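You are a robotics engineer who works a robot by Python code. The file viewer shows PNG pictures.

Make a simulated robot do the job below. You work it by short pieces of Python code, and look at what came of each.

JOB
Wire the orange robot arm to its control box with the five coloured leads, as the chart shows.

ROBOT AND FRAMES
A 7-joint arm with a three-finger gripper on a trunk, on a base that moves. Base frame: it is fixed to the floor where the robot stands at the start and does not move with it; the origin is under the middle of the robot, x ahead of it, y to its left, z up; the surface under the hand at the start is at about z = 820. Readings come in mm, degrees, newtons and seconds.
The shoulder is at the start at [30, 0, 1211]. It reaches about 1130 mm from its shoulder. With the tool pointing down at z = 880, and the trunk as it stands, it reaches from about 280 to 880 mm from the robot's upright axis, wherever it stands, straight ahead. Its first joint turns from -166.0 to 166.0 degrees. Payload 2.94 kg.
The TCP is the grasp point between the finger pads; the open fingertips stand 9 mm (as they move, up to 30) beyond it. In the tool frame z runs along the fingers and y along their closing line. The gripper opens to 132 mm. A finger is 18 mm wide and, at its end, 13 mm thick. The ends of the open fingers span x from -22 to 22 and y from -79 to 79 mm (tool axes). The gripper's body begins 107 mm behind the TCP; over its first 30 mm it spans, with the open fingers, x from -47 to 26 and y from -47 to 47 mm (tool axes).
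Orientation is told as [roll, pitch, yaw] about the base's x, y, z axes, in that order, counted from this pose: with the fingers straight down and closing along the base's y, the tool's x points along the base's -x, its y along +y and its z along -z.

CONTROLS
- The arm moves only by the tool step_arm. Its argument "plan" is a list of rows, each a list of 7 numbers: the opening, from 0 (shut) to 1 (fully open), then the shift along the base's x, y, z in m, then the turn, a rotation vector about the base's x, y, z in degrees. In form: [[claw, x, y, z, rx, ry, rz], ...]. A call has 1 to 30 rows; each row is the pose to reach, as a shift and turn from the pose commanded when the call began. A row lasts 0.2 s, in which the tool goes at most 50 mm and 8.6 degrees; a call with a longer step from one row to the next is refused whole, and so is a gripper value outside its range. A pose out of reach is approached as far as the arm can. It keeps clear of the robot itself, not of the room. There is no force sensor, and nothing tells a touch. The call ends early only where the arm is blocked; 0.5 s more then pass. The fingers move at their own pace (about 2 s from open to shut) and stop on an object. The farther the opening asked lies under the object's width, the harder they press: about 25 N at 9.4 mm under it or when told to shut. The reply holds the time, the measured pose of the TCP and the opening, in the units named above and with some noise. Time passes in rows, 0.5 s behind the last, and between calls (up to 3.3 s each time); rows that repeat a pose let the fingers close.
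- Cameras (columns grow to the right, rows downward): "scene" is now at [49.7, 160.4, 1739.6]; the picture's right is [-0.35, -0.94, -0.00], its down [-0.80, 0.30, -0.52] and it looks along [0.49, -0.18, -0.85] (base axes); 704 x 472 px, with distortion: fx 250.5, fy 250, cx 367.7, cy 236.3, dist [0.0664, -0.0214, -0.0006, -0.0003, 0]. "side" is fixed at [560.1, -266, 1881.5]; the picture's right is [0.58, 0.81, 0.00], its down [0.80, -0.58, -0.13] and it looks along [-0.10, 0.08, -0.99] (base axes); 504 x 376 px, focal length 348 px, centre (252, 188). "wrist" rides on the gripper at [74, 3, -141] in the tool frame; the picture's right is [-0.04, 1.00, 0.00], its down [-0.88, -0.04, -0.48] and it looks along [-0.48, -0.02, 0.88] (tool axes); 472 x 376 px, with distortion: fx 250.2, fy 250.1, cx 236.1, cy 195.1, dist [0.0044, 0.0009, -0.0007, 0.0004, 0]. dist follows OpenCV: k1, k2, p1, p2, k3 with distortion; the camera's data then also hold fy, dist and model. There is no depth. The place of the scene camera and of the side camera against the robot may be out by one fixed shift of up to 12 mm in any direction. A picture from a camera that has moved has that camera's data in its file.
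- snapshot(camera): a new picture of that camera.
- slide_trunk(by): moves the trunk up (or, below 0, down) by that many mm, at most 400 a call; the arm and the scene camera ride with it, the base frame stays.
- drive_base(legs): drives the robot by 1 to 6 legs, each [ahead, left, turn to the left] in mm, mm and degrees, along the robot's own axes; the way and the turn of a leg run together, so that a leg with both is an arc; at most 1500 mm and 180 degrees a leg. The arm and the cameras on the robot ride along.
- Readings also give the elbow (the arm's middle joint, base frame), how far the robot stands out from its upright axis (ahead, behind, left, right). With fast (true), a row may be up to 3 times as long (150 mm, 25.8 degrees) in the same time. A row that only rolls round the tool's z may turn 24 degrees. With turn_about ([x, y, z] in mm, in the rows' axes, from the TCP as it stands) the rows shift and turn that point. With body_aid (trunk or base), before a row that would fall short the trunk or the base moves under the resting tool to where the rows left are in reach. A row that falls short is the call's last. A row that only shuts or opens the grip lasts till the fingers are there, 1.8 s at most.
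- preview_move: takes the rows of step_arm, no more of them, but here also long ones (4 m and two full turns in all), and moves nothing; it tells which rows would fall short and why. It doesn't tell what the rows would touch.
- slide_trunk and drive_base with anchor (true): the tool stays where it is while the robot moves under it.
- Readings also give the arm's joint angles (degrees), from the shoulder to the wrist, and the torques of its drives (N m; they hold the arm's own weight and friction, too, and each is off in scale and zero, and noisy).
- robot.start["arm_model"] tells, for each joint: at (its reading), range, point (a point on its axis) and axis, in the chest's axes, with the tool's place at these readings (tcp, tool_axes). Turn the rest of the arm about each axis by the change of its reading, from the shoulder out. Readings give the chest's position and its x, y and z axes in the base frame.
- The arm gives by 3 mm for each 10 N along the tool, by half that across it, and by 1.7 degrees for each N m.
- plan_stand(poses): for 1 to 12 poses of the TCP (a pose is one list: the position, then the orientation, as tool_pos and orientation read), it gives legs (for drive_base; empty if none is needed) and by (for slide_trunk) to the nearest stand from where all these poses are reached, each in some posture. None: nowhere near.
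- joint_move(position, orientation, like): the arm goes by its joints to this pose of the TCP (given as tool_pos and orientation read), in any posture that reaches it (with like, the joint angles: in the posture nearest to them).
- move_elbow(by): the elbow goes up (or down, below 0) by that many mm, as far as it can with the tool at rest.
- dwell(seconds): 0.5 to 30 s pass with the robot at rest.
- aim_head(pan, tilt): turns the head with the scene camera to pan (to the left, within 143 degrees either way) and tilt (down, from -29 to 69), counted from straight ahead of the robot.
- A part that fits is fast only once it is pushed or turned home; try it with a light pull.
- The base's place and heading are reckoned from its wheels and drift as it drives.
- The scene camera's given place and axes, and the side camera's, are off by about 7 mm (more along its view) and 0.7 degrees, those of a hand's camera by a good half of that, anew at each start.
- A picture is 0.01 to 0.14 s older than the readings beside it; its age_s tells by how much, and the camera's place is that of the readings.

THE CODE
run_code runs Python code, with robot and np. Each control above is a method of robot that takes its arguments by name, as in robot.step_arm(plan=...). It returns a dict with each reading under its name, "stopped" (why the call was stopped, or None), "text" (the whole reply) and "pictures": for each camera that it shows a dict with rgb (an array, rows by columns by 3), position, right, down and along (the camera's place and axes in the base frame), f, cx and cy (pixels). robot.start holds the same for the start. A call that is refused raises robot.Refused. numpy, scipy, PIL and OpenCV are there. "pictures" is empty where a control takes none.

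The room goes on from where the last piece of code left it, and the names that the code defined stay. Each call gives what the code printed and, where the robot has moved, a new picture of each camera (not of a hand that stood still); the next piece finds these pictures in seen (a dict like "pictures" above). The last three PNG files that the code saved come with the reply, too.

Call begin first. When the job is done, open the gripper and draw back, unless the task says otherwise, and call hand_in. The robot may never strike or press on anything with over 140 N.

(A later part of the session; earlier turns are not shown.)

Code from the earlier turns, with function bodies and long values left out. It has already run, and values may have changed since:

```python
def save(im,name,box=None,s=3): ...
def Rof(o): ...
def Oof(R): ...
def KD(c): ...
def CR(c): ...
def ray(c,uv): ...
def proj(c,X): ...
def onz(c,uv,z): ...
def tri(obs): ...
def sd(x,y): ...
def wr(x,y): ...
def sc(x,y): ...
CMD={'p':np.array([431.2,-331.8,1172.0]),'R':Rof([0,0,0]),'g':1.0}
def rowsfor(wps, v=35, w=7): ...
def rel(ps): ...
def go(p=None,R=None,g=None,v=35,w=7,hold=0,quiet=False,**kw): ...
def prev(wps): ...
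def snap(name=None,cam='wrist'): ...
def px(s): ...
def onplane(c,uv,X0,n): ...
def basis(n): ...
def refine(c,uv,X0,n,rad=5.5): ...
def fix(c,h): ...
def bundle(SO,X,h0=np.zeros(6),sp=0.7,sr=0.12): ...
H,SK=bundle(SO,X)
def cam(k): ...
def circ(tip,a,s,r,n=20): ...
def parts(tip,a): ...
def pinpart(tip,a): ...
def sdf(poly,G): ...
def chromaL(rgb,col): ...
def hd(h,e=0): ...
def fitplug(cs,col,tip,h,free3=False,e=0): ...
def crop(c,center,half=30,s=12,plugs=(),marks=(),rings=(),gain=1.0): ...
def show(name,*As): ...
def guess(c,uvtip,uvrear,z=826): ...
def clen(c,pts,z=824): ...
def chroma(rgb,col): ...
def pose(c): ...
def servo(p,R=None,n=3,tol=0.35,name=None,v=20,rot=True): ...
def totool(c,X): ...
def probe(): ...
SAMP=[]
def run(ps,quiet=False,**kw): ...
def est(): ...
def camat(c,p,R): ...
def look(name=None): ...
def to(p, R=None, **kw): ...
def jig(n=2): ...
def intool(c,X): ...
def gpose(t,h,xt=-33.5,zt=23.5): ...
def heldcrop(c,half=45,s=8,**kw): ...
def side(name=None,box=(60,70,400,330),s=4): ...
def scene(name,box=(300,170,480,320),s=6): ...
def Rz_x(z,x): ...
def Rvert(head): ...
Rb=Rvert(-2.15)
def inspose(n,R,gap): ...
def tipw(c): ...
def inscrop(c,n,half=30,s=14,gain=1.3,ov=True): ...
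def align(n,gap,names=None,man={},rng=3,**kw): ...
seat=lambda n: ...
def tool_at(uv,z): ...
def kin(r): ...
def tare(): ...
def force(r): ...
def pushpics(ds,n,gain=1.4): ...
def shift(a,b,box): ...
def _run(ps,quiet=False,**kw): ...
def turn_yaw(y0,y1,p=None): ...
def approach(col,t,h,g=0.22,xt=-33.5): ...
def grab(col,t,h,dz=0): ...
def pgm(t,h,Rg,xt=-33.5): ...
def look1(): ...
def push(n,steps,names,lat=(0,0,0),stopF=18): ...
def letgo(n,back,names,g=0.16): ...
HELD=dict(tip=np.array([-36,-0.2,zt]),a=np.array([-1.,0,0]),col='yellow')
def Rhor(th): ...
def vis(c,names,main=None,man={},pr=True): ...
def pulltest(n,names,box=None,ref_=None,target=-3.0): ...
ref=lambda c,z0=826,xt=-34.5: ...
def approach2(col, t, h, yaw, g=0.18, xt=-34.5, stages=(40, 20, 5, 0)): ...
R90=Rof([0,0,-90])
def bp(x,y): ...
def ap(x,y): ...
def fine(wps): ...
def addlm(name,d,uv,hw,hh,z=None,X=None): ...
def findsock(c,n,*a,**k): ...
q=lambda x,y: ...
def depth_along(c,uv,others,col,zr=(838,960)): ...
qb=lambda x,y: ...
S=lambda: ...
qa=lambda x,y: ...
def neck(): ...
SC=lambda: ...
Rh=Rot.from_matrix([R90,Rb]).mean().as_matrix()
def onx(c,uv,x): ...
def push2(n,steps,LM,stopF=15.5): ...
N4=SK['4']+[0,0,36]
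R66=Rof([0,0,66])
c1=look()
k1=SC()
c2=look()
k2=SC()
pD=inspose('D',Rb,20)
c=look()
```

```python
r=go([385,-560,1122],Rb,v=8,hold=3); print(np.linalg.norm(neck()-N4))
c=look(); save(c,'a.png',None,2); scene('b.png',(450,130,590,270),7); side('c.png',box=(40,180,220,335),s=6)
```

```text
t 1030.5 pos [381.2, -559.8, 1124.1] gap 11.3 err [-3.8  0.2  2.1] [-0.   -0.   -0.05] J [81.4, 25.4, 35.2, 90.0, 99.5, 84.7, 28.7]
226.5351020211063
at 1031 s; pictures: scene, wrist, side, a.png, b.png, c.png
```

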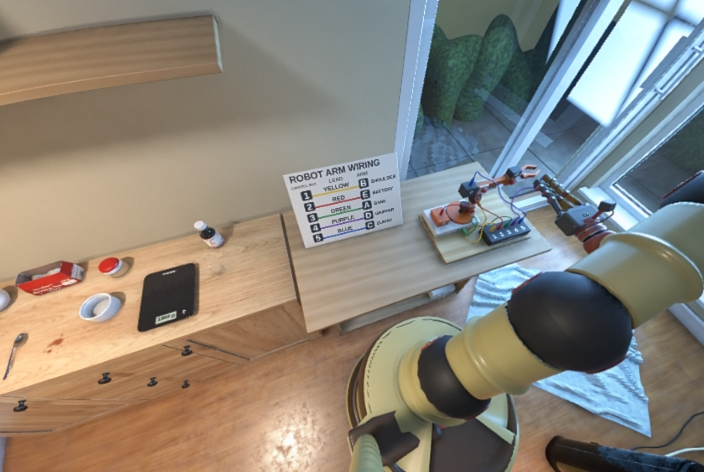

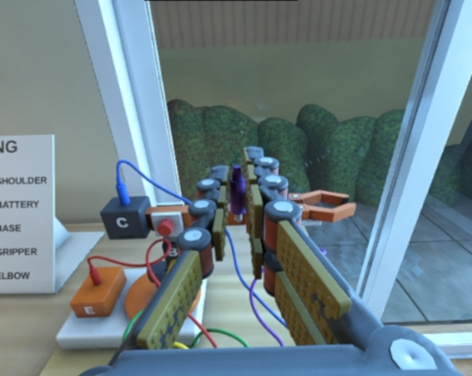

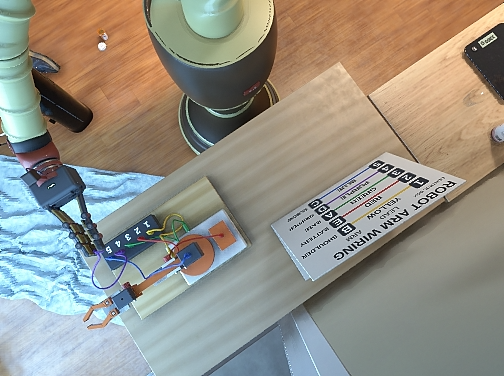

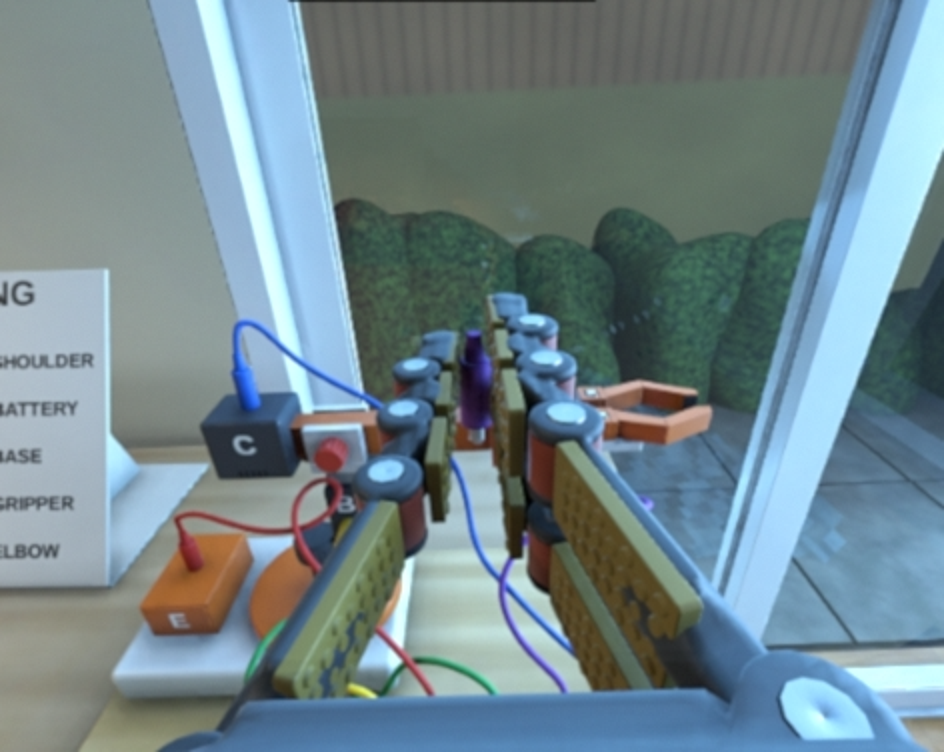

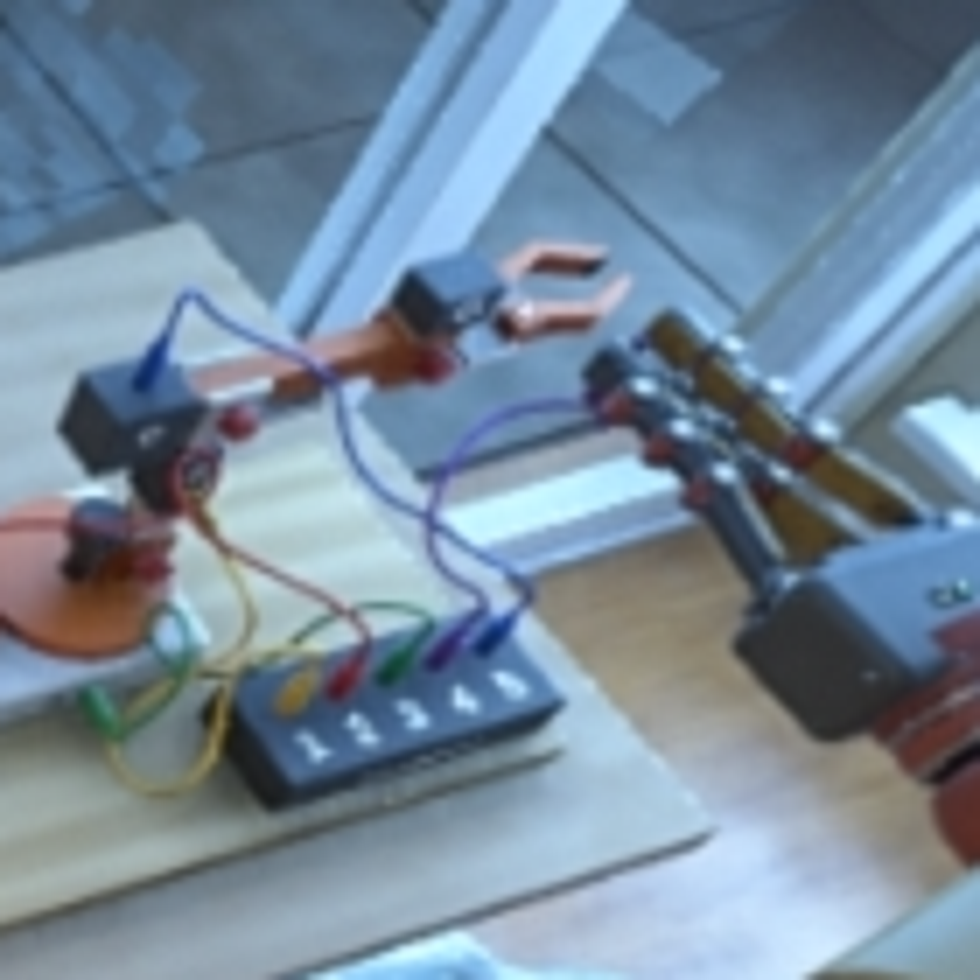

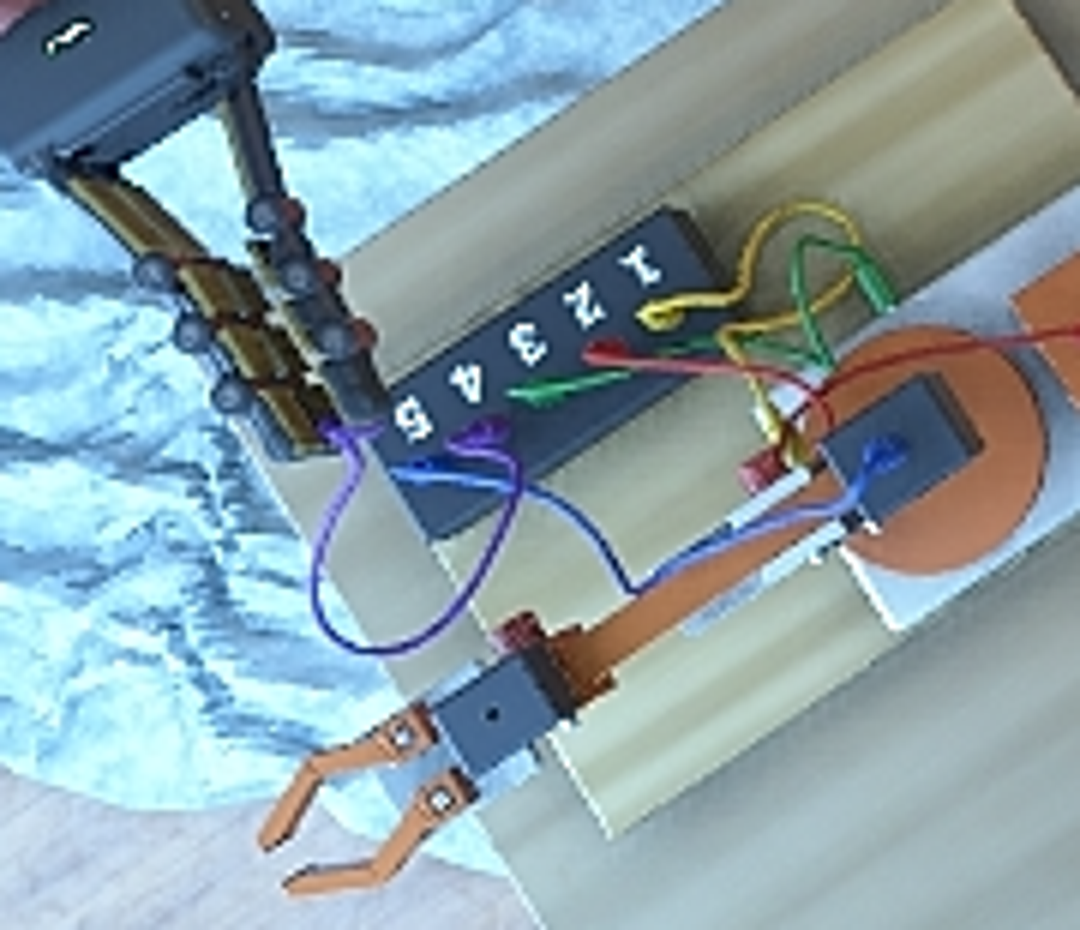

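```python
go([420,-585,1175],Rb,v=8,quiet=True); go([460,-595,1175],Rb,v=6,hold=2,quiet=True); s1=S(); k1=SC(); print(np.linalg.norm(neck()-N4))
r=go([497,-596,1165],Rb,v=5,hold=2); s2=S(); k2=SC(); print(np.linalg.norm(neck()-N4)); c=look()
show('c.png',crop(s1,(105,285),half=50,s=7),crop(s2,(105,285),half=50,s=7)); show('b.png',crop(k1,(525,180),half=50,s=7),crop(k2,(525,180),half=50,s=7)); save(c,'a.png',(136,130,396,350),4)
```

```text
290.1125708586359
t 1037.1 pos [494.8, -594.3, 1165.1] gap 11.3 err [-2.2  1.7  0.1] [-0.04  0.09 -0.15] J [71.5, 28.7, 30.2, 82.4, 106.5, 77.3, 36.5]
294.3367942020286
at 1037 s; pictures: scene, wrist, side, c.png, b.png, a.png
```

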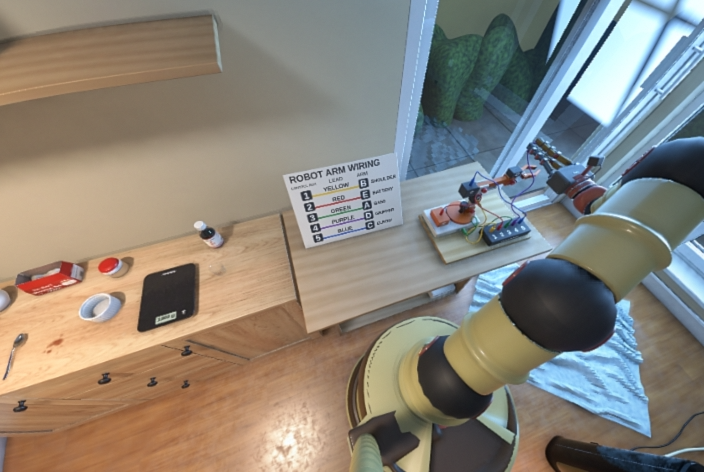

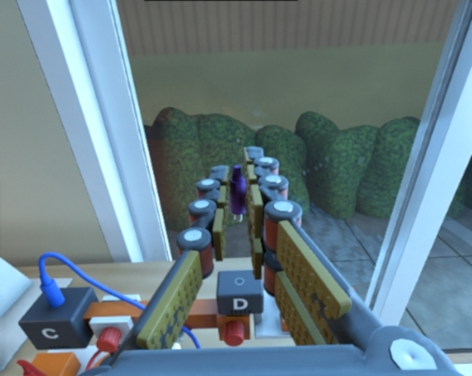

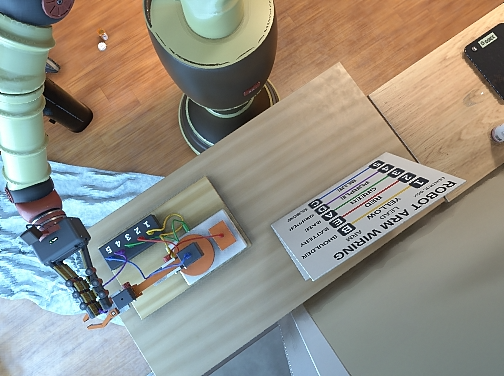

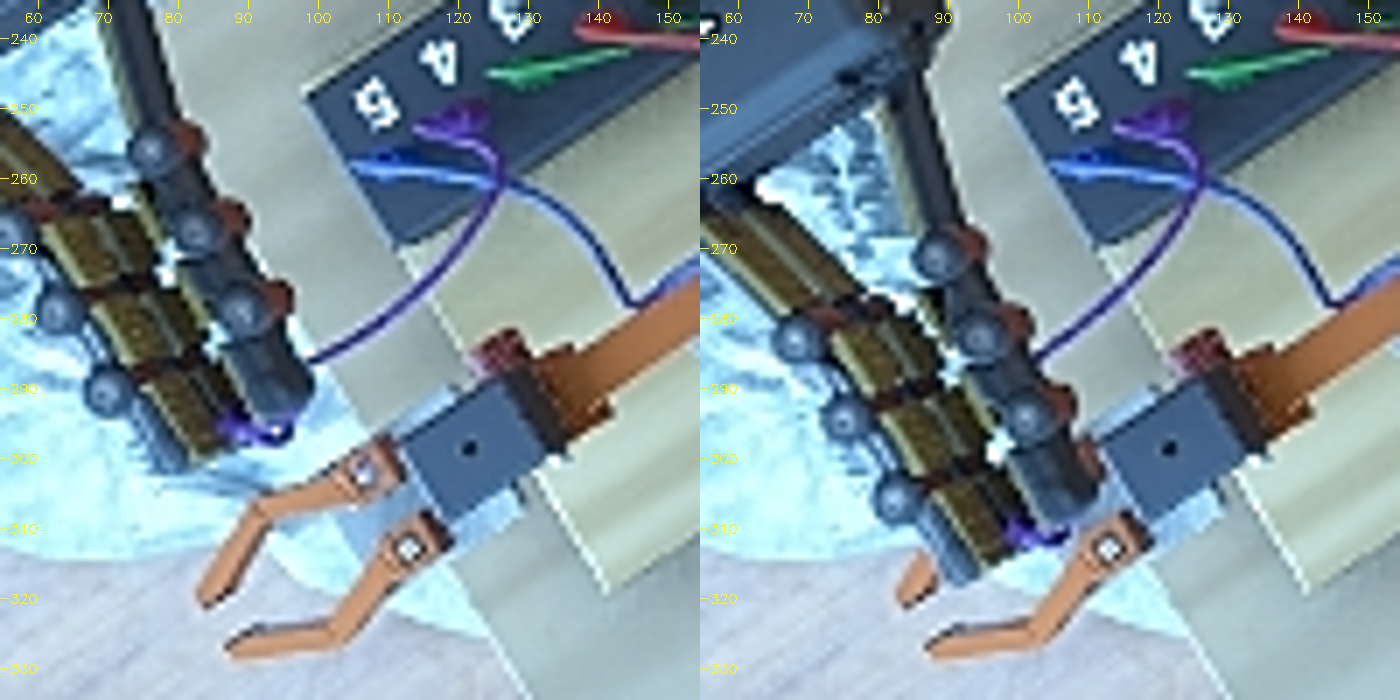

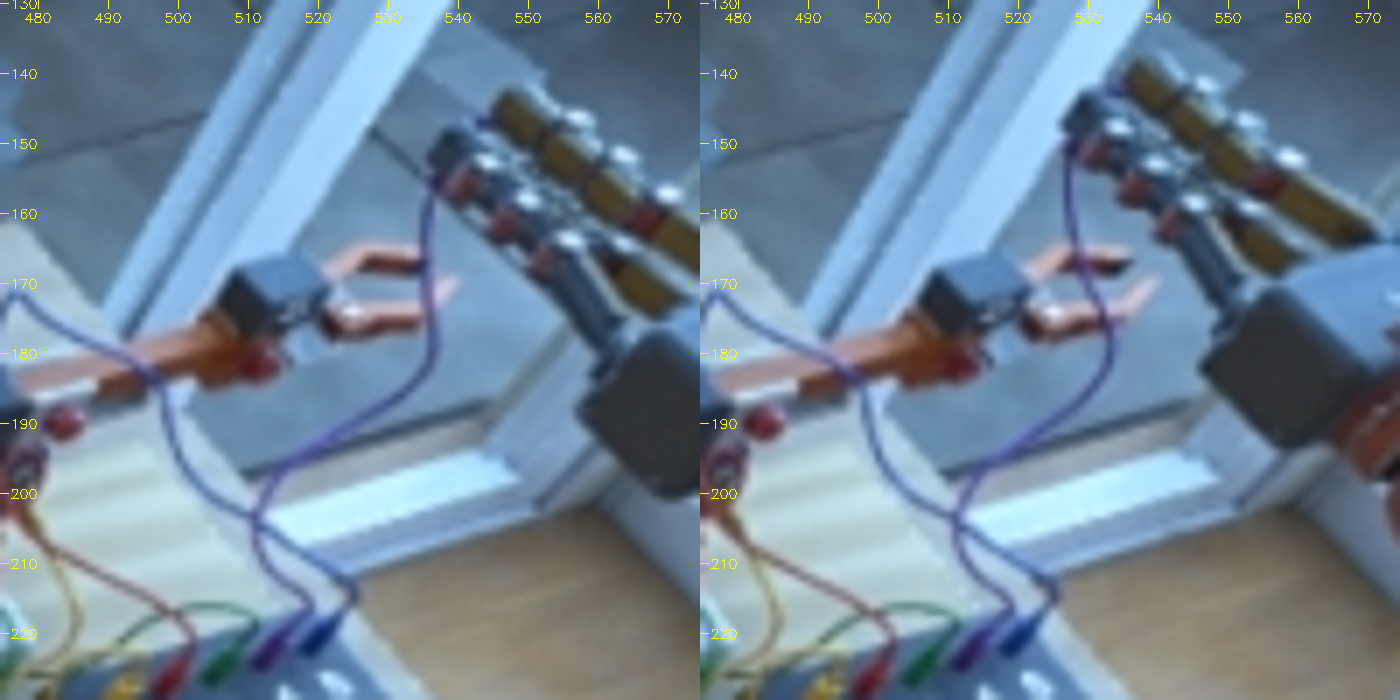

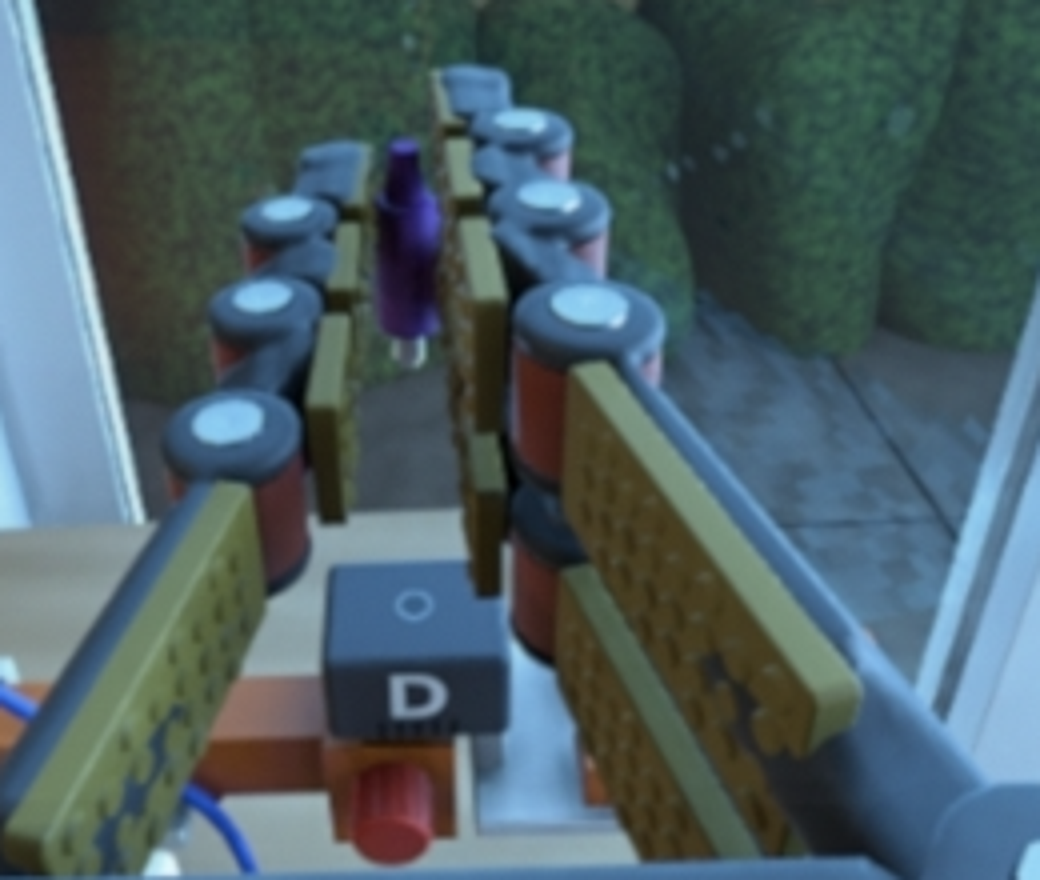

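```python
ks=[];cs_=[]
for gap in (45,30,18):
    to(inspose('D',Rb,gap),Rb,v=5,hold=2); cs_.append(look()); ks.append(SC())
show('b.png',*[crop(k,(525,172),half=28,s=9) for k in ks]); show('a.png',*[crop(c_,(262,245),half=62,s=4,gain=1.2) for c_ in cs_]); side('c.png',box=(60,235,160,335),s=8)
```

```text
at 1041 s; pictures: scene, wrist, side, b.png, a.png, c.png
```

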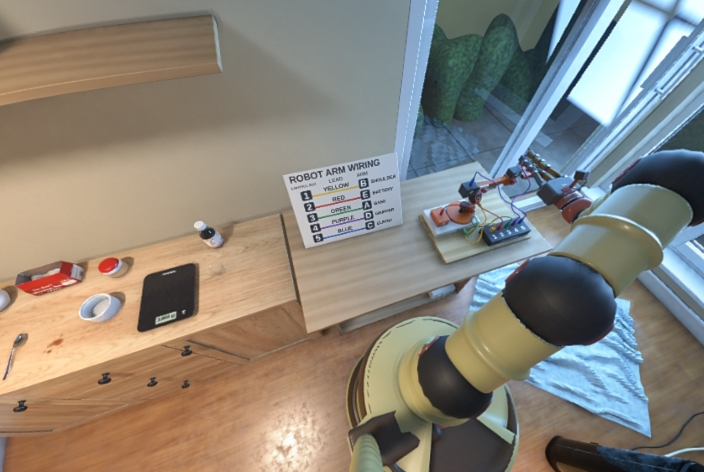

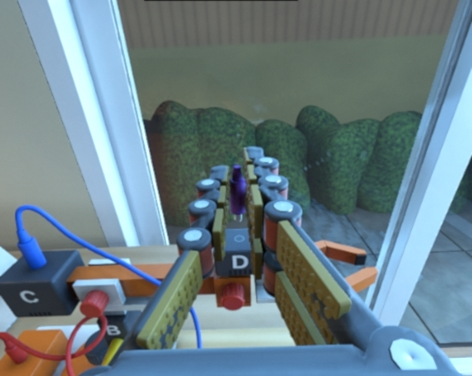

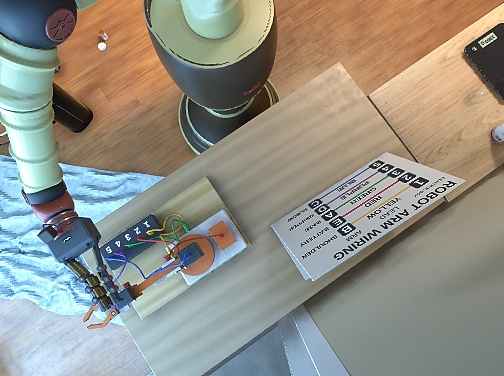

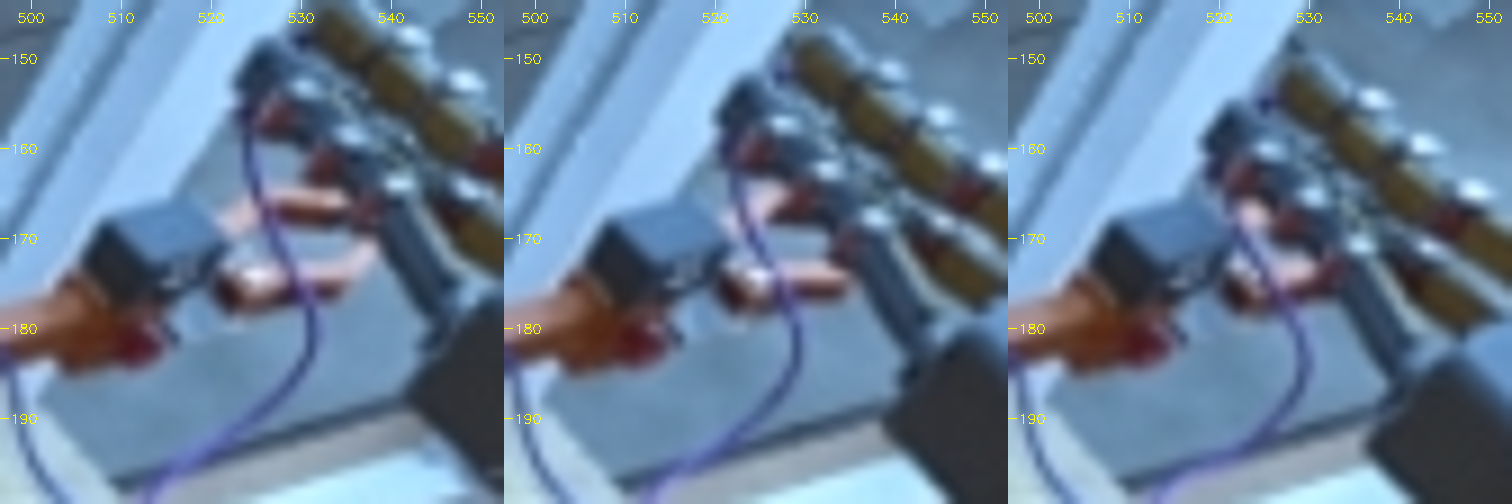

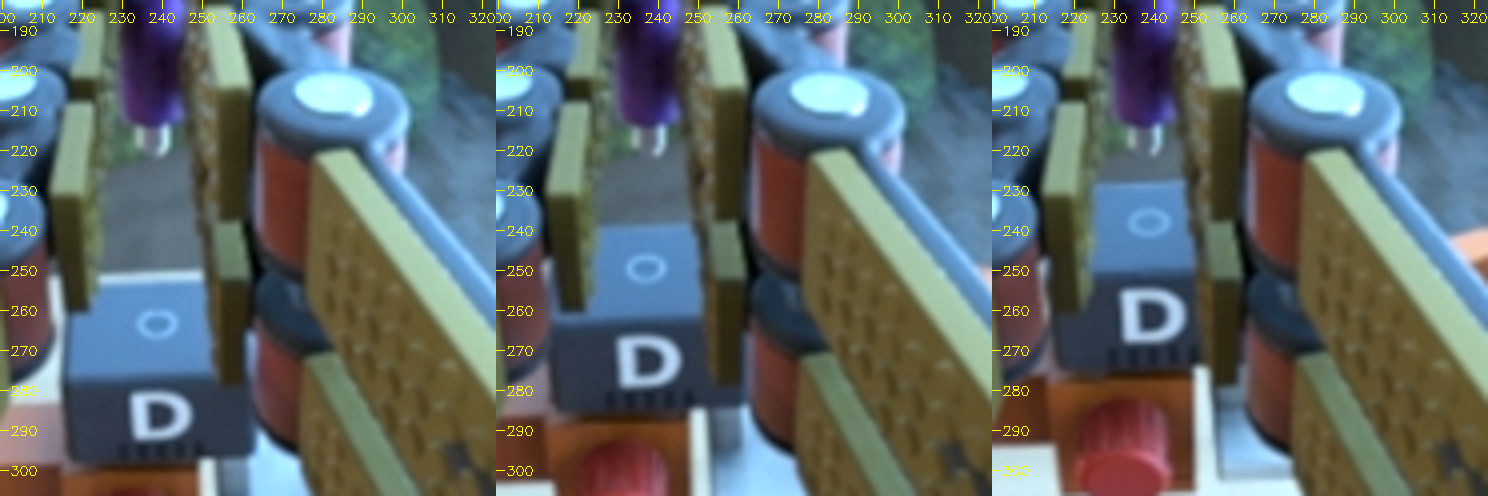

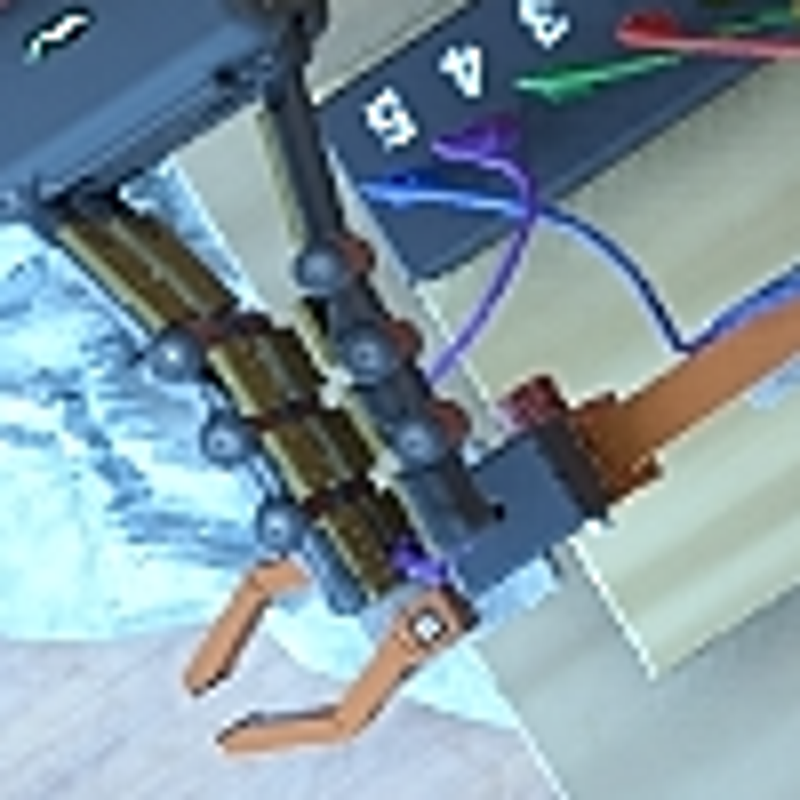

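```python
d=align('D',9,['D']); jig(1); c=look(); d=vis(c,['D'],'D'); print(tipw(d)-SK['D'])
show('a.png',inscrop(d,'D',half=24,s=16),inscrop(d,'D',half=24,s=16,ov=False,gain=1.6)); show('b.png',crop(SC(),(522,172),half=28,s=12))
```

```text
sock D [238.84 238.06] pred [238.86 238.45] q 0.91
  corr [-0.18 -0.   -0.23  0.    0.01 -0.  ]
tip-sock [-0.81  0.17 18.07] move [ 0.81 -0.17 -9.07]
  sock D [239.12 231.04] pred [239.11 231.32] q 0.94
  corr [-0.13  0.02 -0.17  0.    0.01  0.  ]
[0.96 0.58 9.65]
at 1043 s; pictures: scene, wrist, side, a.png, b.png
```

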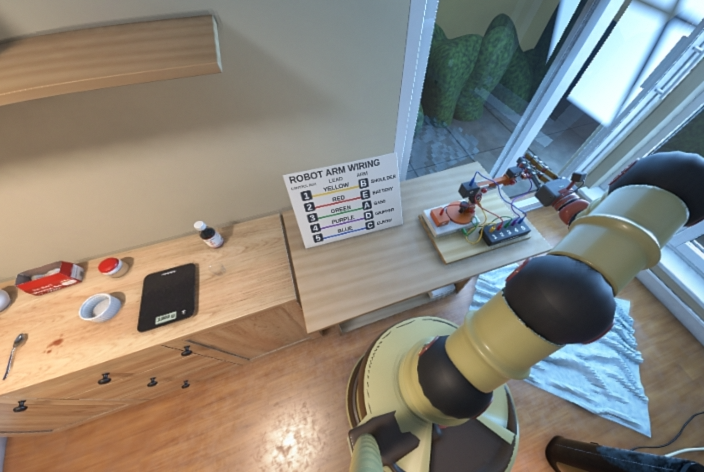

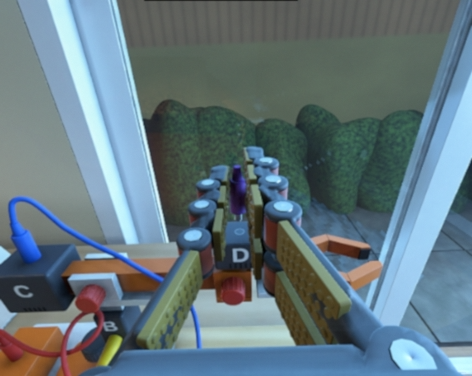

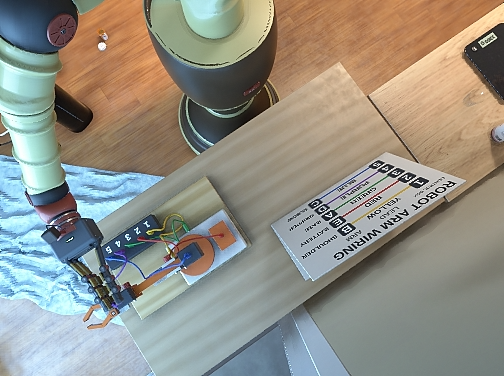

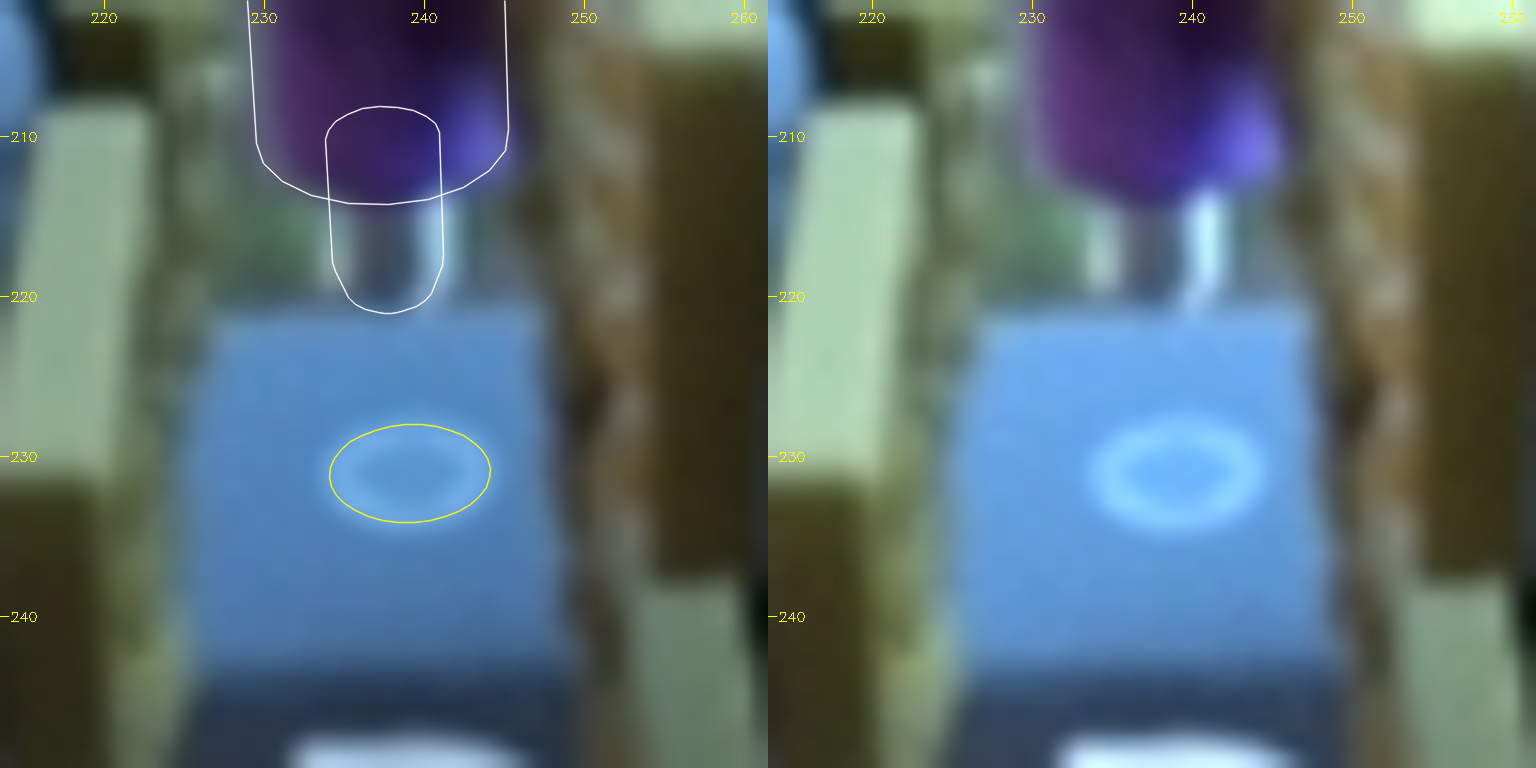

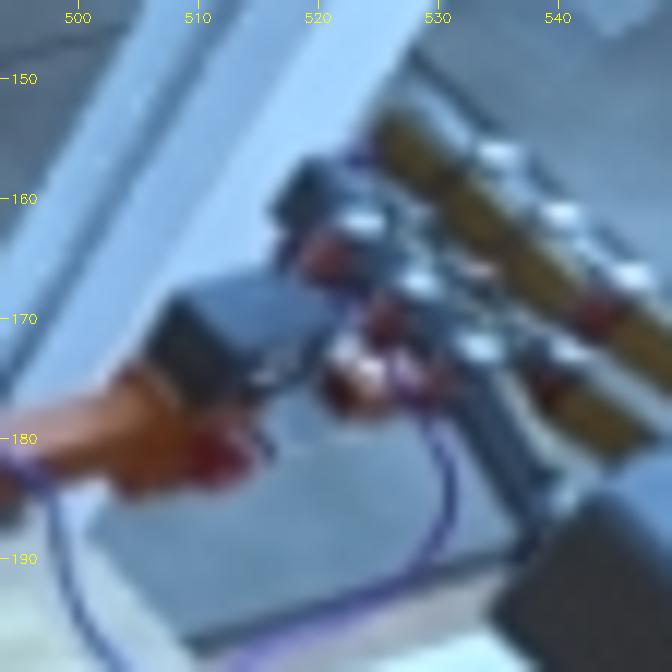

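```python
d=align('D',5,['D']); jig(1); c=look(); d=vis(c,['D'],'D'); e=tipw(d)-SK['D']; print(e)
uv=np.round(proj(d,SK['D']).ravel()+[1,24]); addlm('tD',d,uv,10,10,X=onx(d,uv,501.5)); print(SK['tD'])
LM=['tD']; s0=S(); tare()
ds=push('D',[3,3,2.5],LM,lat=[-e[0]*.8,-e[1]*.8,0],stopF=7)
pushpics(ds,'D',1.5); show('b.png',crop(d,(238,240),half=45,s=7,marks=[SK['tD']]))
```

```text
sock D [239.11 231.03] pred [239.11 231.32] q 0.93
  corr [-0.13  0.01 -0.17  0.    0.01  0.  ]
tip-sock [0.96 0.58 9.65] move [-0.96 -0.58 -4.65]
  sock D [238.64 225.38] pred [238.66 225.69] q 0.92
  corr [-0.13  0.   -0.18  0.    0.01 -0.  ]
[-0.54  0.44  5.22]
[ 501.5  -594.03 1053.11]
step 3.0 depth -2.30 lat [ 1.08 -0.87  0.  ] Fax -0.1 F [ 0.25 -0.35  0.14] gap 11.3
step 3.0 depth 0.83 lat [ 0.03 -0.15  0.  ] Fax 1.9 F [ 0.97 -0.61 -1.88] gap 11.3
step 2.5 depth 2.44 lat [ 0.6  -0.42  0.  ] Fax 3.6 F [ 0.64 -4.45 -3.6 ] gap 11.3
at 1048 s; pictures: scene, wrist, side, a.png, b.png
```

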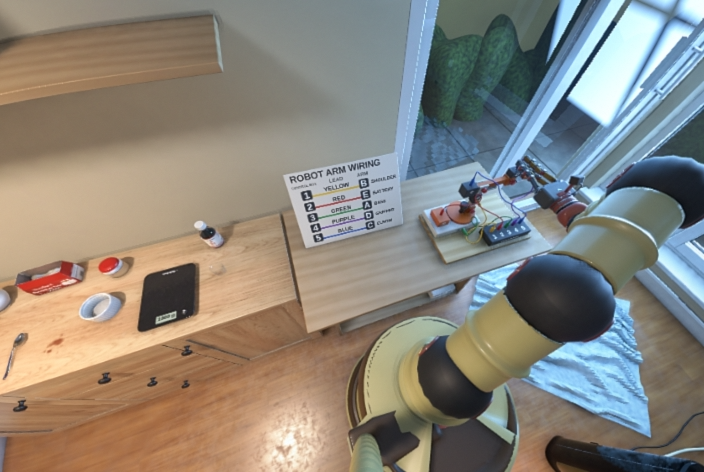

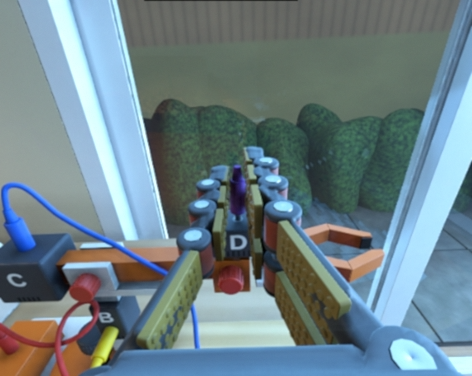

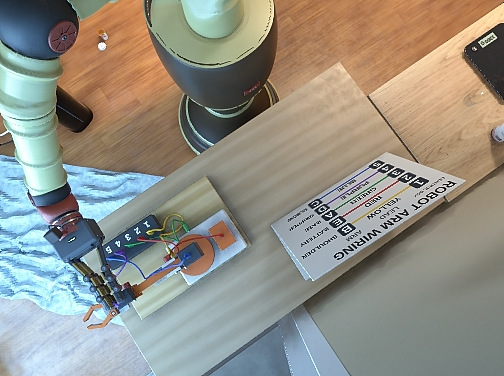

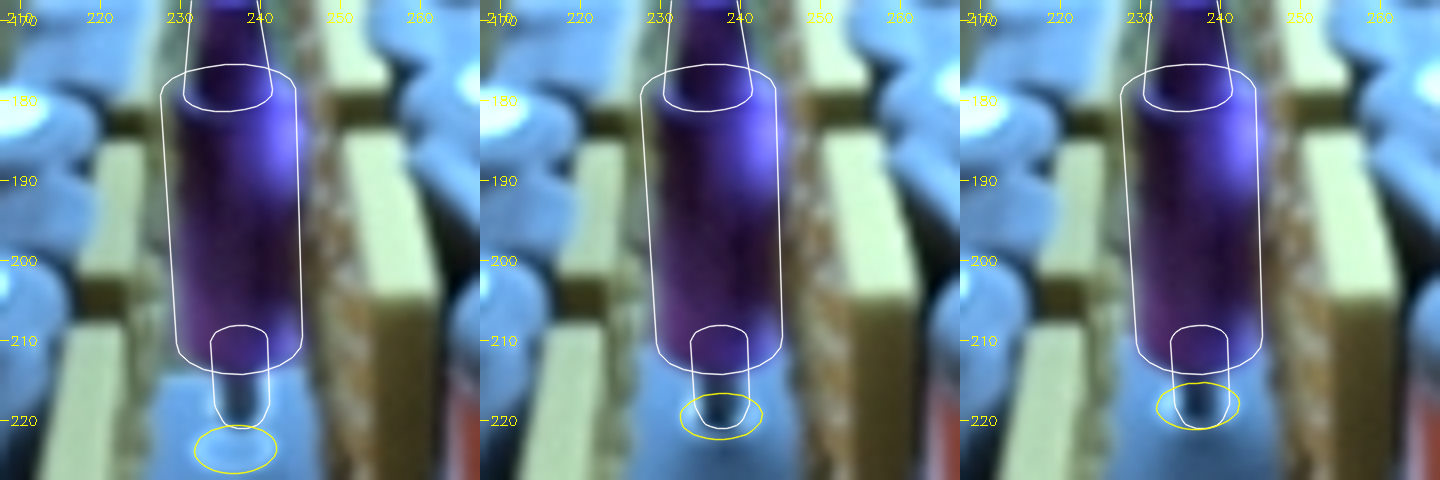

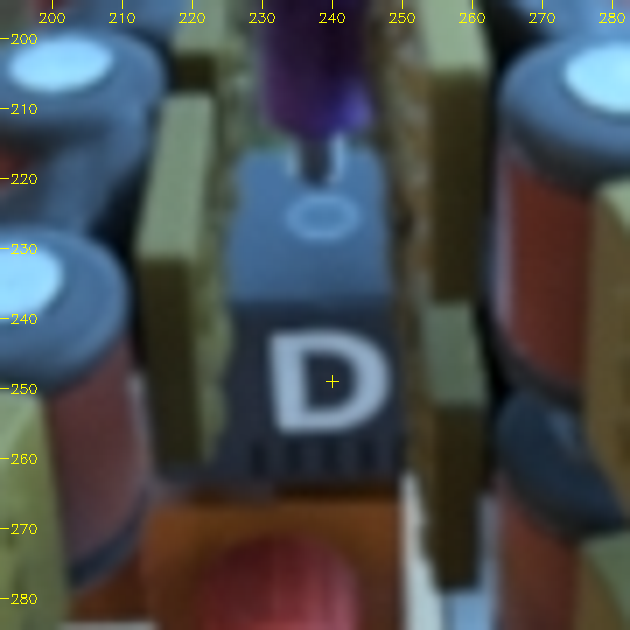

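```python
go(CMD['p']+[-0.2,0.6,0],hold=1,quiet=True)
ds=push2('D',[2.5,2.5,2,1.5,1.5,1.2,1.2,1.2,1.0,1.0],LM)
pushpics(ds[-3:],'D',1.5); s1=S(); print('arm shift in side picture',shift(s0,s1,(140,255,175,285)), shift(s0,s1,(82,320,112,334)))
```

```text
step 2.5 depth 3.55 lat [ 0.4  -0.32  0.  ] Fax 5.7 F [-1.81 -0.63 -5.71] gap 11.3
     vision-minus-reading -1.1
step 2.5 depth 4.22 lat [ 0.13 -0.47  0.  ] Fax 7.9 F [-0.48 -0.79 -7.87] gap 11.3
     vision-minus-reading -1.0
step 2.0 depth 5.64 lat [ 0.78 -0.34  0.  ] Fax 10.9 F [  0.51  -1.1  -10.89] gap 11.3
     vision-minus-reading -1.3
step 1.5 depth 8.48 lat [ 0.6  -0.13  0.  ] Fax 9.2 F [ 0.57 -0.92 -9.19] gap 11.3
     vision-minus-reading -1.0
step 1.5 depth 9.42 lat [ 0.68 -0.17  0.  ] Fax 9.5 F [-0.17 -0.7  -9.46] gap 11.3
     vision-minus-reading -1.1
step 1.2 depth 9.63 lat [ 0.65 -0.1   0.  ] Fax 11.8 F [  0.3   -0.9  -11.78] gap 11.3
     vision-minus-reading -0.8
step 1.2 depth 9.54 lat [ 0.52 -0.08  0.  ] Fax 13.1 F [  1.41  -3.95 -13.09] gap 11.3
     vision-minus-reading -0.7
step 1.2 depth 10.15 lat [ 1.25 -0.14  0.  ] Fax 14.8 F [  0.33  -4.14 -14.81] gap 11.3
     vision-minus-reading -1.5
step 1.0 depth 9.53 lat [ 0.15 -0.22  0.  ] Fax 16.4 F [  0.14  -4.91 -16.43] gap 11.3
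     vision-minus-reading -0.0
stop
arm shift in side picture [-0.01 -0.01] [-0.01 -0.01]
at 1055 s; pictures: scene, wrist, side, a.png
```

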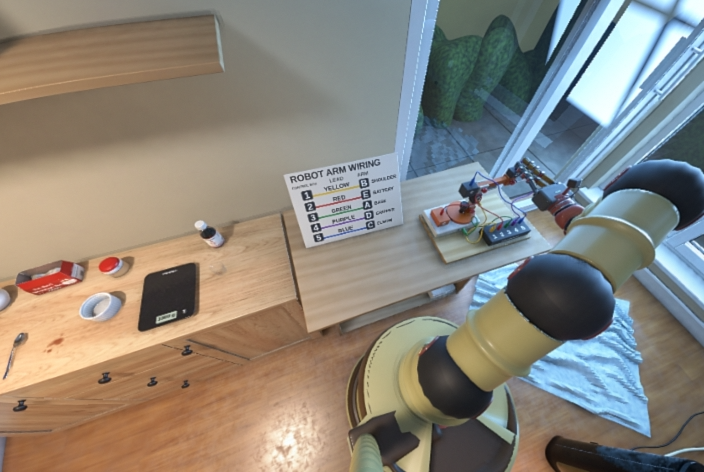

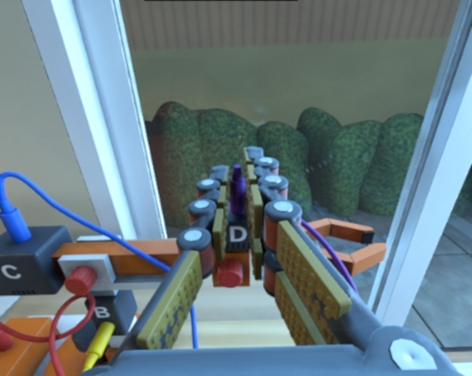

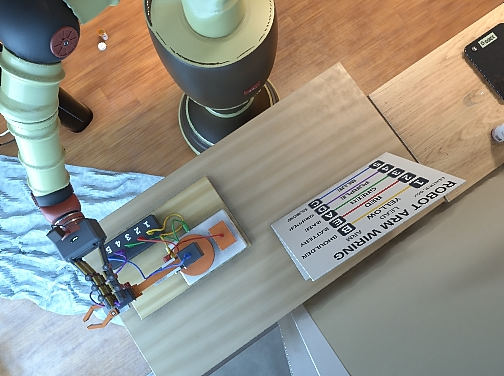

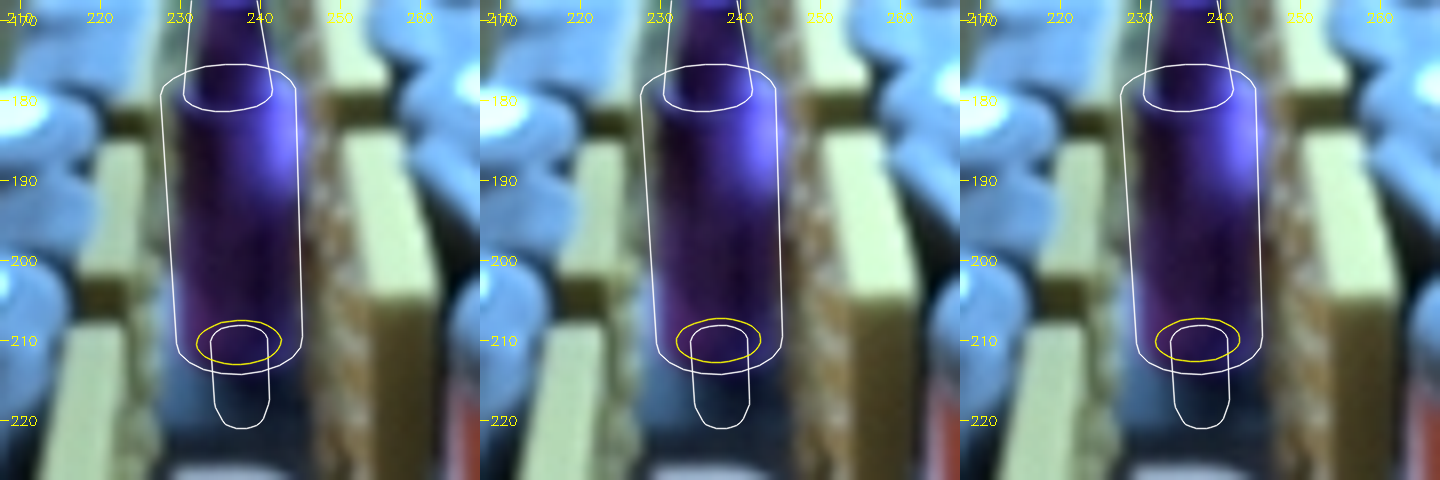

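```python
pulltest('D',LM,box=(229,223,250,246),ref_=ds[-1])
d=letgo('D',40,[]); side('b.png',box=(50,200,200,340),s=7); save(d,'c.png',(130,90,430,330),3)
```

```text
step -3.5 depth 9.70 lat [ 0.58 -0.32  0.  ] Fax 13.2 F [ -1.02  -2.43 -13.15] gap 11.3
   pic [0.07 0.01]
step -1.5 depth 9.32 lat [-0.06 -0.23  0.  ] Fax 9.9 F [ 1.46 -1.81 -9.89] gap 11.3
   pic [0.13 0.11]
step -1.0 depth 9.58 lat [ 0.14 -0.29  0.  ] Fax 7.5 F [ 1.56 -1.33 -7.49] gap 11.3
   pic [0.18 0.17]
step -1.0 depth 9.64 lat [ 0.49 -0.16  0.  ] Fax 5.7 F [ 1.73 -1.05 -5.69] gap 11.3
   pic [0.18 0.2 ]
step -0.8 depth 9.62 lat [ 0.51 -0.16  0.  ] Fax 5.3 F [ 1.57 -1.13 -5.25] gap 11.3
   pic [0.2  0.19]
step -0.8 depth 9.47 lat [ 0.23 -0.15  0.  ] Fax 1.5 F [-0.93 -2.02 -1.48] gap 11.3
   pic [0.2  0.31]
step -0.8 depth 9.52 lat [ 0.22 -0.08  0.  ] Fax 0.8 F [-1.84 -0.18 -0.8 ] gap 11.3
   pic [0.28 0.29]
step -0.8 depth 9.27 lat [ 0.27 -0.12  0.  ] Fax -2.1 F [-1.75  1.27  2.14] gap 11.3
   pic [0.37 0.34]
step 1.2 depth 9.28 lat [ 0.31 -0.05  0.  ] Fax -0.4 F [2.75 0.34 0.4 ] gap 11.3
at 1065 s; pictures: scene, wrist, side, a.png, b.png, c.png
```

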